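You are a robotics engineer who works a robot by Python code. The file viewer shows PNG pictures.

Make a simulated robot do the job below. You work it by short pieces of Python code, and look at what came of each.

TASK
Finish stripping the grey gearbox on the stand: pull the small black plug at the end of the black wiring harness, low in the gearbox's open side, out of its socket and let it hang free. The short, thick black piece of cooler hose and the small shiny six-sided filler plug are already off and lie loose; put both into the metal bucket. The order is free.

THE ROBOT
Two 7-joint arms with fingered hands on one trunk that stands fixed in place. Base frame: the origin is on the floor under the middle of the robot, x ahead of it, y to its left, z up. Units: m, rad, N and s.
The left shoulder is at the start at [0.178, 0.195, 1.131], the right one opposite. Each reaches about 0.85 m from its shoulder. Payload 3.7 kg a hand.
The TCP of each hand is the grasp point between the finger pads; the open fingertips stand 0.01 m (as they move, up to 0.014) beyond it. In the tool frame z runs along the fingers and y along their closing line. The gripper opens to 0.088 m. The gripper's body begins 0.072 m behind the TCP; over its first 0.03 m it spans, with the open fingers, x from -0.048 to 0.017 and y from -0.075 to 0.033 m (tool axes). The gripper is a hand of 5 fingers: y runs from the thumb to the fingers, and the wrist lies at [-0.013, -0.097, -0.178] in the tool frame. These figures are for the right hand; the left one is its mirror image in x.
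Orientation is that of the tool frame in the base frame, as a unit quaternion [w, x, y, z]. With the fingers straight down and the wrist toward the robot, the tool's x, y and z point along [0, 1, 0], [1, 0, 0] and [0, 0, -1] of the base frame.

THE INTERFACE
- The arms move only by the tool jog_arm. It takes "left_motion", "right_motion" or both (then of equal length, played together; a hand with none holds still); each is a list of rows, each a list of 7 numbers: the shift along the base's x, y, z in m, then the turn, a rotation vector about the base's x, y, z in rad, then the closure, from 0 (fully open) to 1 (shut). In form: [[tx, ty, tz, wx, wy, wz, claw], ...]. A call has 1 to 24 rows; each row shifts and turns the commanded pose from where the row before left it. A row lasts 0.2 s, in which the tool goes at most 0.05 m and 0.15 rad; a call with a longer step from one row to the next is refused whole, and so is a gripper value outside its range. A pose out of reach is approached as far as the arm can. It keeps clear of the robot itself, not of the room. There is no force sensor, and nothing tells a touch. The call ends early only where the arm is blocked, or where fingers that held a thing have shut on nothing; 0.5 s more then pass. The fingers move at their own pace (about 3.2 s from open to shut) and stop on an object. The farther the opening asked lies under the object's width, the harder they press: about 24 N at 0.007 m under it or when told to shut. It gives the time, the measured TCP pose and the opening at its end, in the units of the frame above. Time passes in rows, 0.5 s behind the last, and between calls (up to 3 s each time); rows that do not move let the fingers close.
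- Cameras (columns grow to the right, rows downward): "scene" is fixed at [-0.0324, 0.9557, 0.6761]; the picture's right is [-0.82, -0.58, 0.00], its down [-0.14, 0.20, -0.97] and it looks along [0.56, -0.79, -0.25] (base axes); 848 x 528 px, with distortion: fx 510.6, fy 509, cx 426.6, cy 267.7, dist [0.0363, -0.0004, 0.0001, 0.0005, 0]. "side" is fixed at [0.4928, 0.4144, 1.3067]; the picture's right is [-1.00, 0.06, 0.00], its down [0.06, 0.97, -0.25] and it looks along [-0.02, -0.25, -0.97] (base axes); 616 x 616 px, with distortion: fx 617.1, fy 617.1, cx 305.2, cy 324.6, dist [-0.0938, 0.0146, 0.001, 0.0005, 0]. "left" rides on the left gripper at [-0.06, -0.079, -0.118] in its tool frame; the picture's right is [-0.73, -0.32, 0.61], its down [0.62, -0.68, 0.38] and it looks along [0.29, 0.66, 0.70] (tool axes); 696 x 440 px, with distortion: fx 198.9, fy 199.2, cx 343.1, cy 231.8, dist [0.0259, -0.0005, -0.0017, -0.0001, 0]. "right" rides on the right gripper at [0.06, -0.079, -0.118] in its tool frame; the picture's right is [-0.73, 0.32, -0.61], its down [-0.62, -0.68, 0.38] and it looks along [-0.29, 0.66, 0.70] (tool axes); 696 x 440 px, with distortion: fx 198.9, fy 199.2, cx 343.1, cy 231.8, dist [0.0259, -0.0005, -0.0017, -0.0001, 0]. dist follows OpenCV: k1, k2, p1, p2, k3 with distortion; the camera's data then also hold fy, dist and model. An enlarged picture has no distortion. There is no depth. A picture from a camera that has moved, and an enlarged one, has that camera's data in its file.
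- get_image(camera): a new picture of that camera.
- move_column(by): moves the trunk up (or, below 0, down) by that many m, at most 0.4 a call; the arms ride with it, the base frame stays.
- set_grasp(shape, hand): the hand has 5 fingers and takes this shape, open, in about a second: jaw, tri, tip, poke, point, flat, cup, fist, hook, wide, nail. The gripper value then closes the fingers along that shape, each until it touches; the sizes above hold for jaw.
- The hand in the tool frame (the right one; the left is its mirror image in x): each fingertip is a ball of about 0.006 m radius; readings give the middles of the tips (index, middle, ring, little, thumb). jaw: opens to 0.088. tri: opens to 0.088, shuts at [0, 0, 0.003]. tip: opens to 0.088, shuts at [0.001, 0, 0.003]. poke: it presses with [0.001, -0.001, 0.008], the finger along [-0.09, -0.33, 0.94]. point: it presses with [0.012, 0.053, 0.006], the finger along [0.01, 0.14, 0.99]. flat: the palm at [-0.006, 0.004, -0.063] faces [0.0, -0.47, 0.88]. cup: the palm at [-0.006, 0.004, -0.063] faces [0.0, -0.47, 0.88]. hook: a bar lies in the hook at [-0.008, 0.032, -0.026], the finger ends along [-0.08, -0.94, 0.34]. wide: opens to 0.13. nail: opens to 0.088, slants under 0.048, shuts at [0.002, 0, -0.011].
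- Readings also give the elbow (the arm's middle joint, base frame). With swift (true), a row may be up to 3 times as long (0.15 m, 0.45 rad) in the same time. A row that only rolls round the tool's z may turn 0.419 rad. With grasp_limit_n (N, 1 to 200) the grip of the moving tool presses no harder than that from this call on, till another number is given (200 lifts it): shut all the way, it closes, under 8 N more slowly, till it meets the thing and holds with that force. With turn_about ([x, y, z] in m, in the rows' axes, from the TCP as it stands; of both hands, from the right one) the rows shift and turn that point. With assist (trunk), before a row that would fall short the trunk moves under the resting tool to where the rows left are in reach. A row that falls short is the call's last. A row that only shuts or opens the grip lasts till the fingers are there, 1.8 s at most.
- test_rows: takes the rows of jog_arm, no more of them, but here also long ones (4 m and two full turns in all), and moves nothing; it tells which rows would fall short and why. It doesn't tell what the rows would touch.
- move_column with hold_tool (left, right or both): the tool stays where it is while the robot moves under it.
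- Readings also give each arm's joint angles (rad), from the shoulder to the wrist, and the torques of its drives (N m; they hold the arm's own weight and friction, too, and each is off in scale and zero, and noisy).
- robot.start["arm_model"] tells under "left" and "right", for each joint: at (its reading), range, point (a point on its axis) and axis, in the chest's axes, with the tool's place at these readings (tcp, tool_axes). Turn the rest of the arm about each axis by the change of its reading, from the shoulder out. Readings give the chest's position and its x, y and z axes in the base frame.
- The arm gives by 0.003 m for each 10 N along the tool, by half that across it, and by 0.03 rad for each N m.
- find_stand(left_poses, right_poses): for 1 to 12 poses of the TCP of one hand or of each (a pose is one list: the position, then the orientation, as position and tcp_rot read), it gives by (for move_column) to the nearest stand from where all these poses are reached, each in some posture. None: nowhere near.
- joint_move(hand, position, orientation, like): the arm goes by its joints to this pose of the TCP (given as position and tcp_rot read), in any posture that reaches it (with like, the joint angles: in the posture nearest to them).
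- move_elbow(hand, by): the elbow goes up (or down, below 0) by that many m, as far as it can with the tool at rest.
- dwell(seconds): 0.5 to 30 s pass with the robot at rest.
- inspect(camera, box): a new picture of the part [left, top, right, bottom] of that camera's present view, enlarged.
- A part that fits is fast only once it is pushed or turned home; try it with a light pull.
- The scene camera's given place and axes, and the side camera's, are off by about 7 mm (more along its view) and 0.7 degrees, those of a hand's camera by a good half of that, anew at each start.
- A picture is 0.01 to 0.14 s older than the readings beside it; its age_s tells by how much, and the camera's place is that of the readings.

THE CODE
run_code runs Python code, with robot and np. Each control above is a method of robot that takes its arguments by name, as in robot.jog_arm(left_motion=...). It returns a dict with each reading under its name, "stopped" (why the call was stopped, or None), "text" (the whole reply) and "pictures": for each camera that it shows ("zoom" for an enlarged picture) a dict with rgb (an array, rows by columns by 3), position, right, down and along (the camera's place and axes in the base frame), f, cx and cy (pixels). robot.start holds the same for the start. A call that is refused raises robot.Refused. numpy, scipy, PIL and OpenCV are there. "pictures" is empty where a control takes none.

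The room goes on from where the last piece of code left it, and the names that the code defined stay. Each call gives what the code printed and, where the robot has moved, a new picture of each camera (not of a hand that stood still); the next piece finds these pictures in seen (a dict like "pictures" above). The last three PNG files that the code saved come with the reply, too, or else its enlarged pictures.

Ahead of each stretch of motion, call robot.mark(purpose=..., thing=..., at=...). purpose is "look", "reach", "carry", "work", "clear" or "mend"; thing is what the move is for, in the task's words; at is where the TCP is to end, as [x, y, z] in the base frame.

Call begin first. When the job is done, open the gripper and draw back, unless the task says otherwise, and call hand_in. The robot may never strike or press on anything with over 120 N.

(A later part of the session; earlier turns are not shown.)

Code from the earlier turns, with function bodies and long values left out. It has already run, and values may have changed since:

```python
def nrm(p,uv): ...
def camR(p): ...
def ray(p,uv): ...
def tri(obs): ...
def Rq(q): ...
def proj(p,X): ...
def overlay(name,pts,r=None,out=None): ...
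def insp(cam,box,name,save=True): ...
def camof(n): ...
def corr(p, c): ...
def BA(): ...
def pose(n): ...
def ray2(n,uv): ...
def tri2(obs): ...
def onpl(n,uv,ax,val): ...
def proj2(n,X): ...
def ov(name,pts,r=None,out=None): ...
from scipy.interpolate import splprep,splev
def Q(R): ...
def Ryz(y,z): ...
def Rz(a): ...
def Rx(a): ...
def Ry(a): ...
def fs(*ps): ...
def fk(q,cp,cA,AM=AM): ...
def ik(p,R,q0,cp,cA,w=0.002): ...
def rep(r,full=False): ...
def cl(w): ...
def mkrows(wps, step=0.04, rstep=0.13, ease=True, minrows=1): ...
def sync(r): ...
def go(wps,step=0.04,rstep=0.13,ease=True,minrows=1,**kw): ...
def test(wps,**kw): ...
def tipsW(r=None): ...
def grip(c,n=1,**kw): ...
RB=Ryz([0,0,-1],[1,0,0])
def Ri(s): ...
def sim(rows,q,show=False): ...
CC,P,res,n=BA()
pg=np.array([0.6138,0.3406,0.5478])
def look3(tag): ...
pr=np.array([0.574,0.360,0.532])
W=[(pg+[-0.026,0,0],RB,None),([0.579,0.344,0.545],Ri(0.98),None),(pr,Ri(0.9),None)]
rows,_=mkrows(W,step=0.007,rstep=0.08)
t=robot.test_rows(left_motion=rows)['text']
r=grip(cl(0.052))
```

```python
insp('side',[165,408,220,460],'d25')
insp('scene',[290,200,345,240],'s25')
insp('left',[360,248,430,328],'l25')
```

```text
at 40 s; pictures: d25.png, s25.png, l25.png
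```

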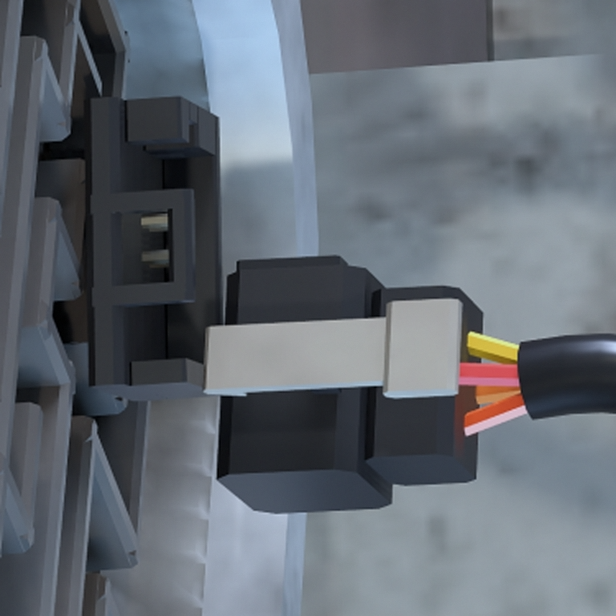

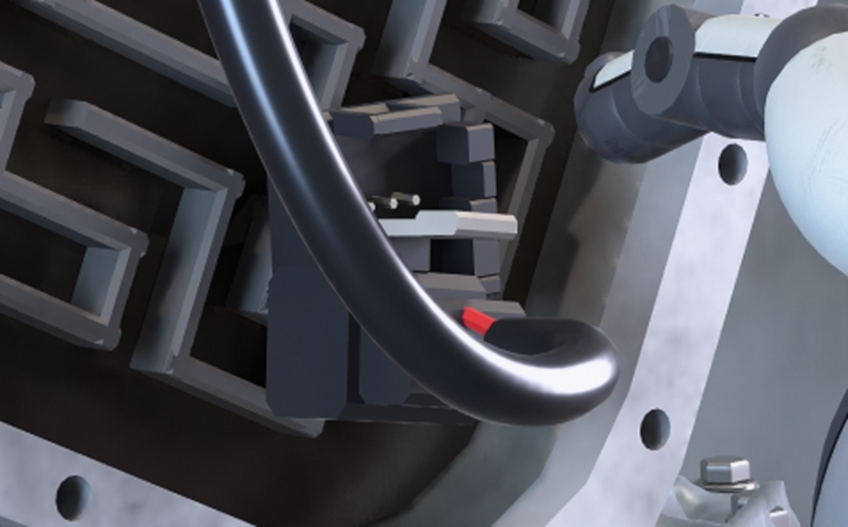

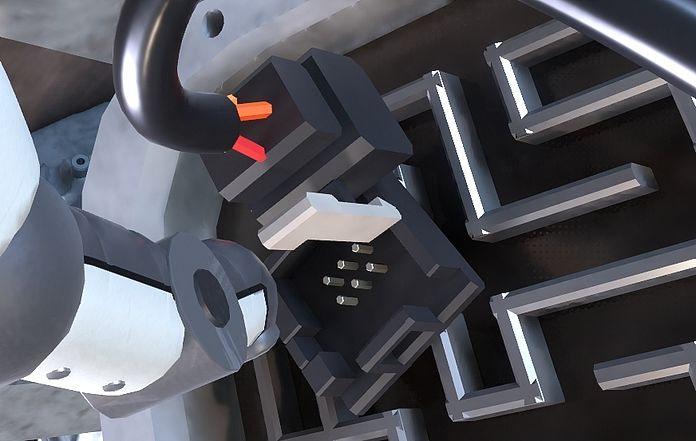

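```python
a=tri2([('d25',(459,301)),('s25',(515,216)),('l25',(264,247))]);b=tri2([('d25',(456,395)),('s25',(454,212)),('l25',(312,206))])
c=tri2([('d25',(207,326)),('l25',(374,244))]);d=tri2([('d25',(205,392)),('l25',(401,217))])
print(a,b,c,d)
print('shift pad',(a[0]+b[0])/2-(P['padR']+P['padL'])/2,'nose',(c[0]+d[0])/2-(P['latR']+P['latL'])/2)
print('socket lip',onpl('d25',(219,118),2,0.533),onpl('d25',(222,320),2,0.533),'plug front',onpl('d25',(227,276),2,0.538),onpl('d25',(218,478),2,0.54))
```

```text
(array([0.6049, 0.3473, 0.5468]), [0.1, 0.1, 0.1]) (array([0.6053, 0.3575, 0.5484]), [0.1, 0.2, 0.3]) (array([0.6333, 0.3481, 0.5442]), [0.4, 0.4]) (array([0.6335, 0.355 , 0.5445]), [0.1, 0.1])
shift pad [-0.0055  0.0125 -0.0125] nose [-0.0055  0.0117 -0.0154]
socket lip [0.6333 0.3236 0.533 ] [0.6335 0.3462 0.533 ] plug front [0.6319 0.3418 0.538 ] [0.6331 0.364  0.54  ]
at 40 s; pictures: none, as the robot has not moved
```

```python
cp=np.array([[0.642,0.4235,0.702],[0.6234,0.4238,0.7022],[0.6107,0.4226,0.6977],[0.5995,0.418,0.6823],[0.5926,0.4097,0.6315],[0.5865,0.3985,0.5764],[0.5795,0.3859,0.5507],[0.5773,0.3715,0.5415],[0.5787,0.3566,0.541],[0.5862,0.3442,0.542],[0.5961,0.3395,0.5428],[0.607,0.3395,0.5435]])
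tck,u=splprep(cp.T,s=0);C=np.array(splev(np.linspace(0,1,101),tck)).T
M=(C[1:]+C[:-1])/2;D=np.diff(C,axis=0);ds=np.linalg.norm(D,axis=1);Tn=D/ds[:,None]
pc=np.array([0.626,0.340,0.5445]);ppad=(P['padR']+P['padL'])/2
def resp(mc,mp,F,pF=np.array([0.637,0.334,0.547])):
    th=np.zeros(3);dx=np.zeros(3)
    for i in range(100):
        m=np.cross(pc-M[i],[0,0,-mp])+np.cross(pF-M[i],F)+np.cross(((M[i:]-M[i])*ds[i:,None]).sum(0)/ds.sum(),[0,0,-mc])
        k=(m+0.3*Tn[i]*(m@Tn[i]))*ds[i];th+=k;dx+=np.cross(k,ppad-M[i])
    return np.concatenate([dx,th])
A=np.array([resp(1,0,[0,0,0]),resp(0,1,[0,0,0]),resp(0,0,[-1,0,0])]).T
obs=np.array([-0.0055,0.0125,-0.0128,0.10,0.10,-0.028]);w=np.array([1,1,1,0.02,0.03,0.03])
from scipy.optimize import nnls
x,_=nnls(A*w[:,None],obs*w);print(ds.sum(),x,'fit',A@x,'free',A[:,:2]@x[:2])
```

```text
0.26024777238243124 [6.065  8.3408 1.761 ] fit [-0.0055  0.0123 -0.0127  0.153   0.095  -0.0225] free [-0.0002  0.0129 -0.0126  0.1539  0.0663  0.0103]
at 40 s; pictures: none, as the robot has not moved
```

```python
pe=np.array([0.46,0.36,0.55])
W=[([0.53,0.362,0.534],Ri(0.9),cl(0.056)),(pe,Ri(0.8),0.0)]
rows,_=mkrows(W,step=0.02)
t=robot.test_rows(left_motion=rows)['text'];print(t,sim(rows,np.array(r['left_joint angles'])))
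if 'every row' in t:
    robot.mark(purpose="clear",thing="small black plug",at=pe.tolist())
    r=go(W,step=0.02)
    insp('side',[140,370,400,570],'d26')
    insp('scene',[260,160,400,265],'s26')
    uv,_=proj2('l25',[0.5,0.39,0.02])
    insp('left',[80,0,360,220],'l26')
```

```text
every row is in reach
left fingertips at the last pose, as now bent (base frame): [[0.465, 0.376, 0.521], [0.459, 0.364, 0.517], [0.408, 0.359, 0.557], [0.4, 0.353, 0.556], [0.462, 0.349, 0.58]] (array([-0.2392,  0.5548,  0.3429,  2.1259,  0.9413, -0.2632,  2.3321]), array([0.0386, 0.3788, 0.8369]))
stopped None t 41.5 pos [0.4607, 0.3608, 0.5502] rot [0.437, -0.319, 0.69, -0.481] w 0.0811
 q [-0.225, 0.532, 0.351, 2.124, 0.969, -0.29, 2.292] tau [-5.98, 4.09, 3.87, 3.72, 0.09, 0.46, -0.02] elbow [0.0352, 0.3723, 0.8321] chest [0.2679, 0.0004, 0.9915] [0.6094, 0.0, -0.7929] [-0.005, 0.411]
 tips [[-0.0085, 0.0476, 0.0036], [0.0069, 0.048, 0.0029], [0.0207, -0.0058, -0.0465], [0.0303, -0.0076, -0.0515], [0.0, -0.0486, 0.002]]
at 42 s; pictures: scene, left, side, d26.png, s26.png, l26.png
```

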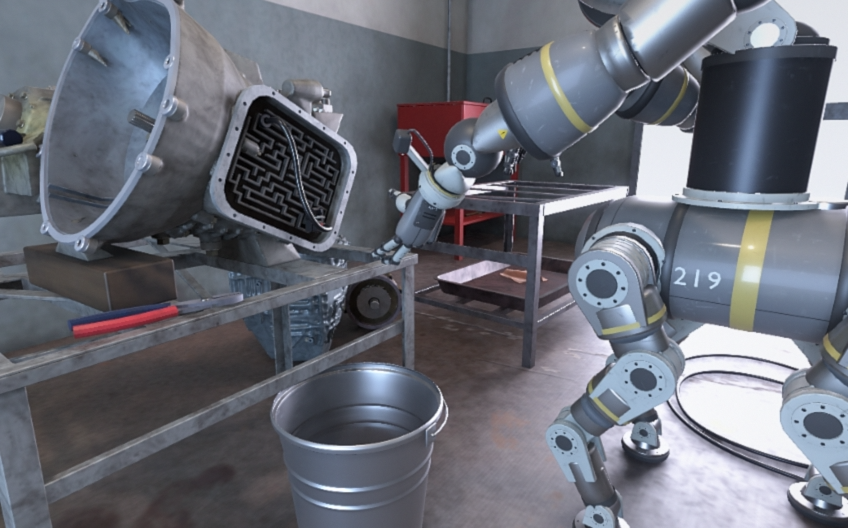

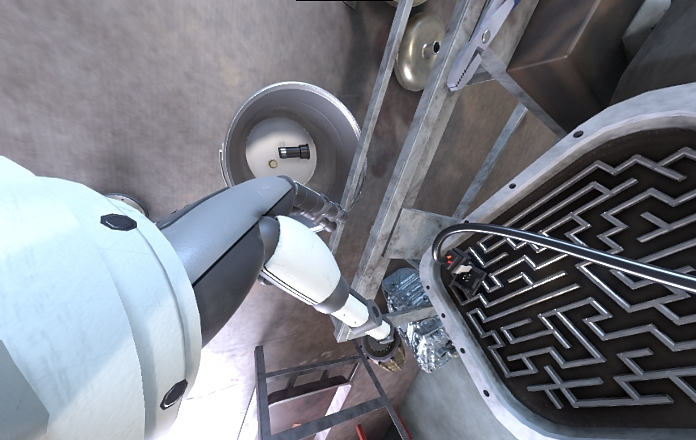

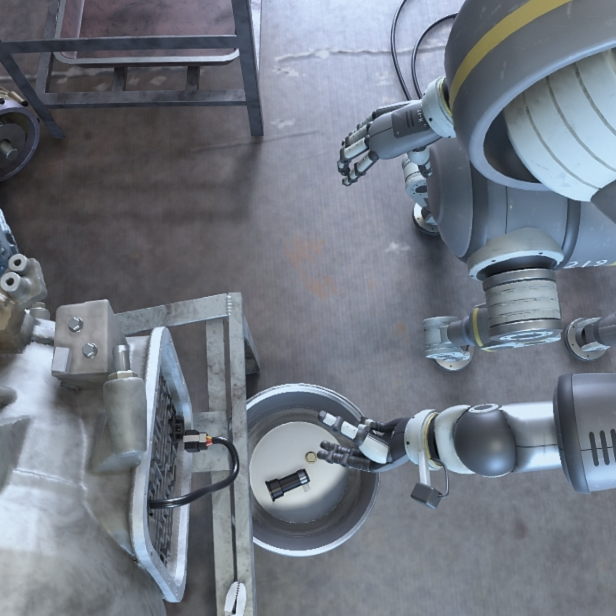

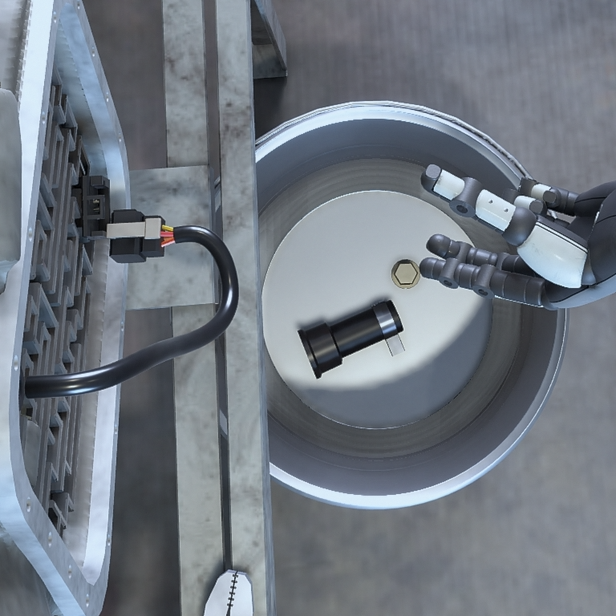

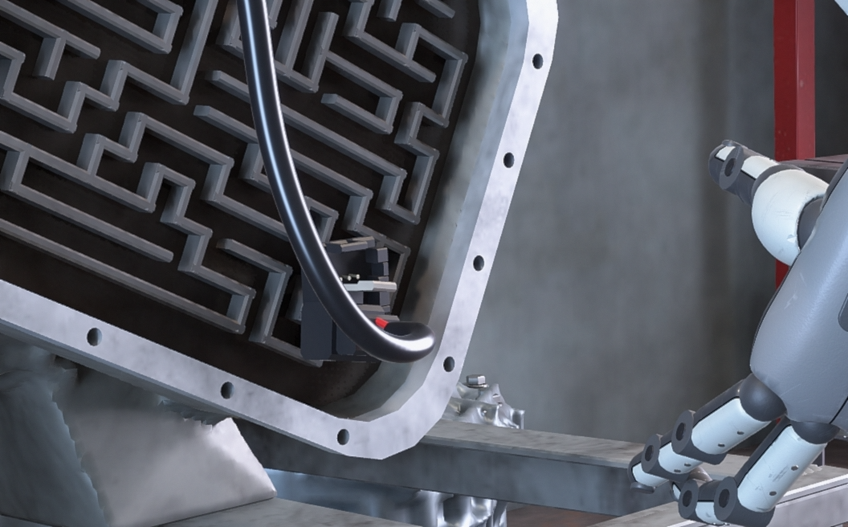

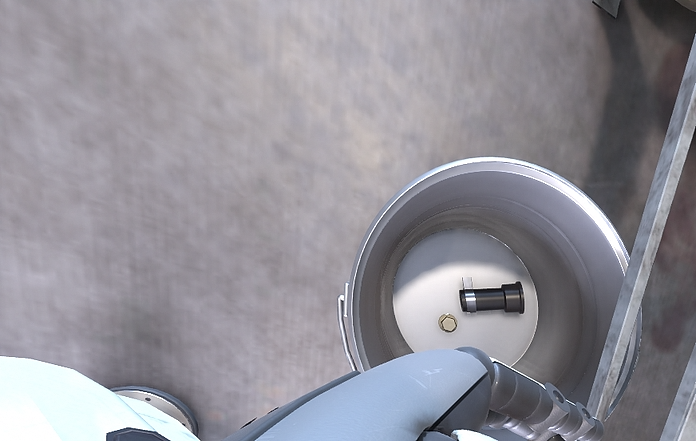

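Request:
hand_in()

```text
Handed in.
```

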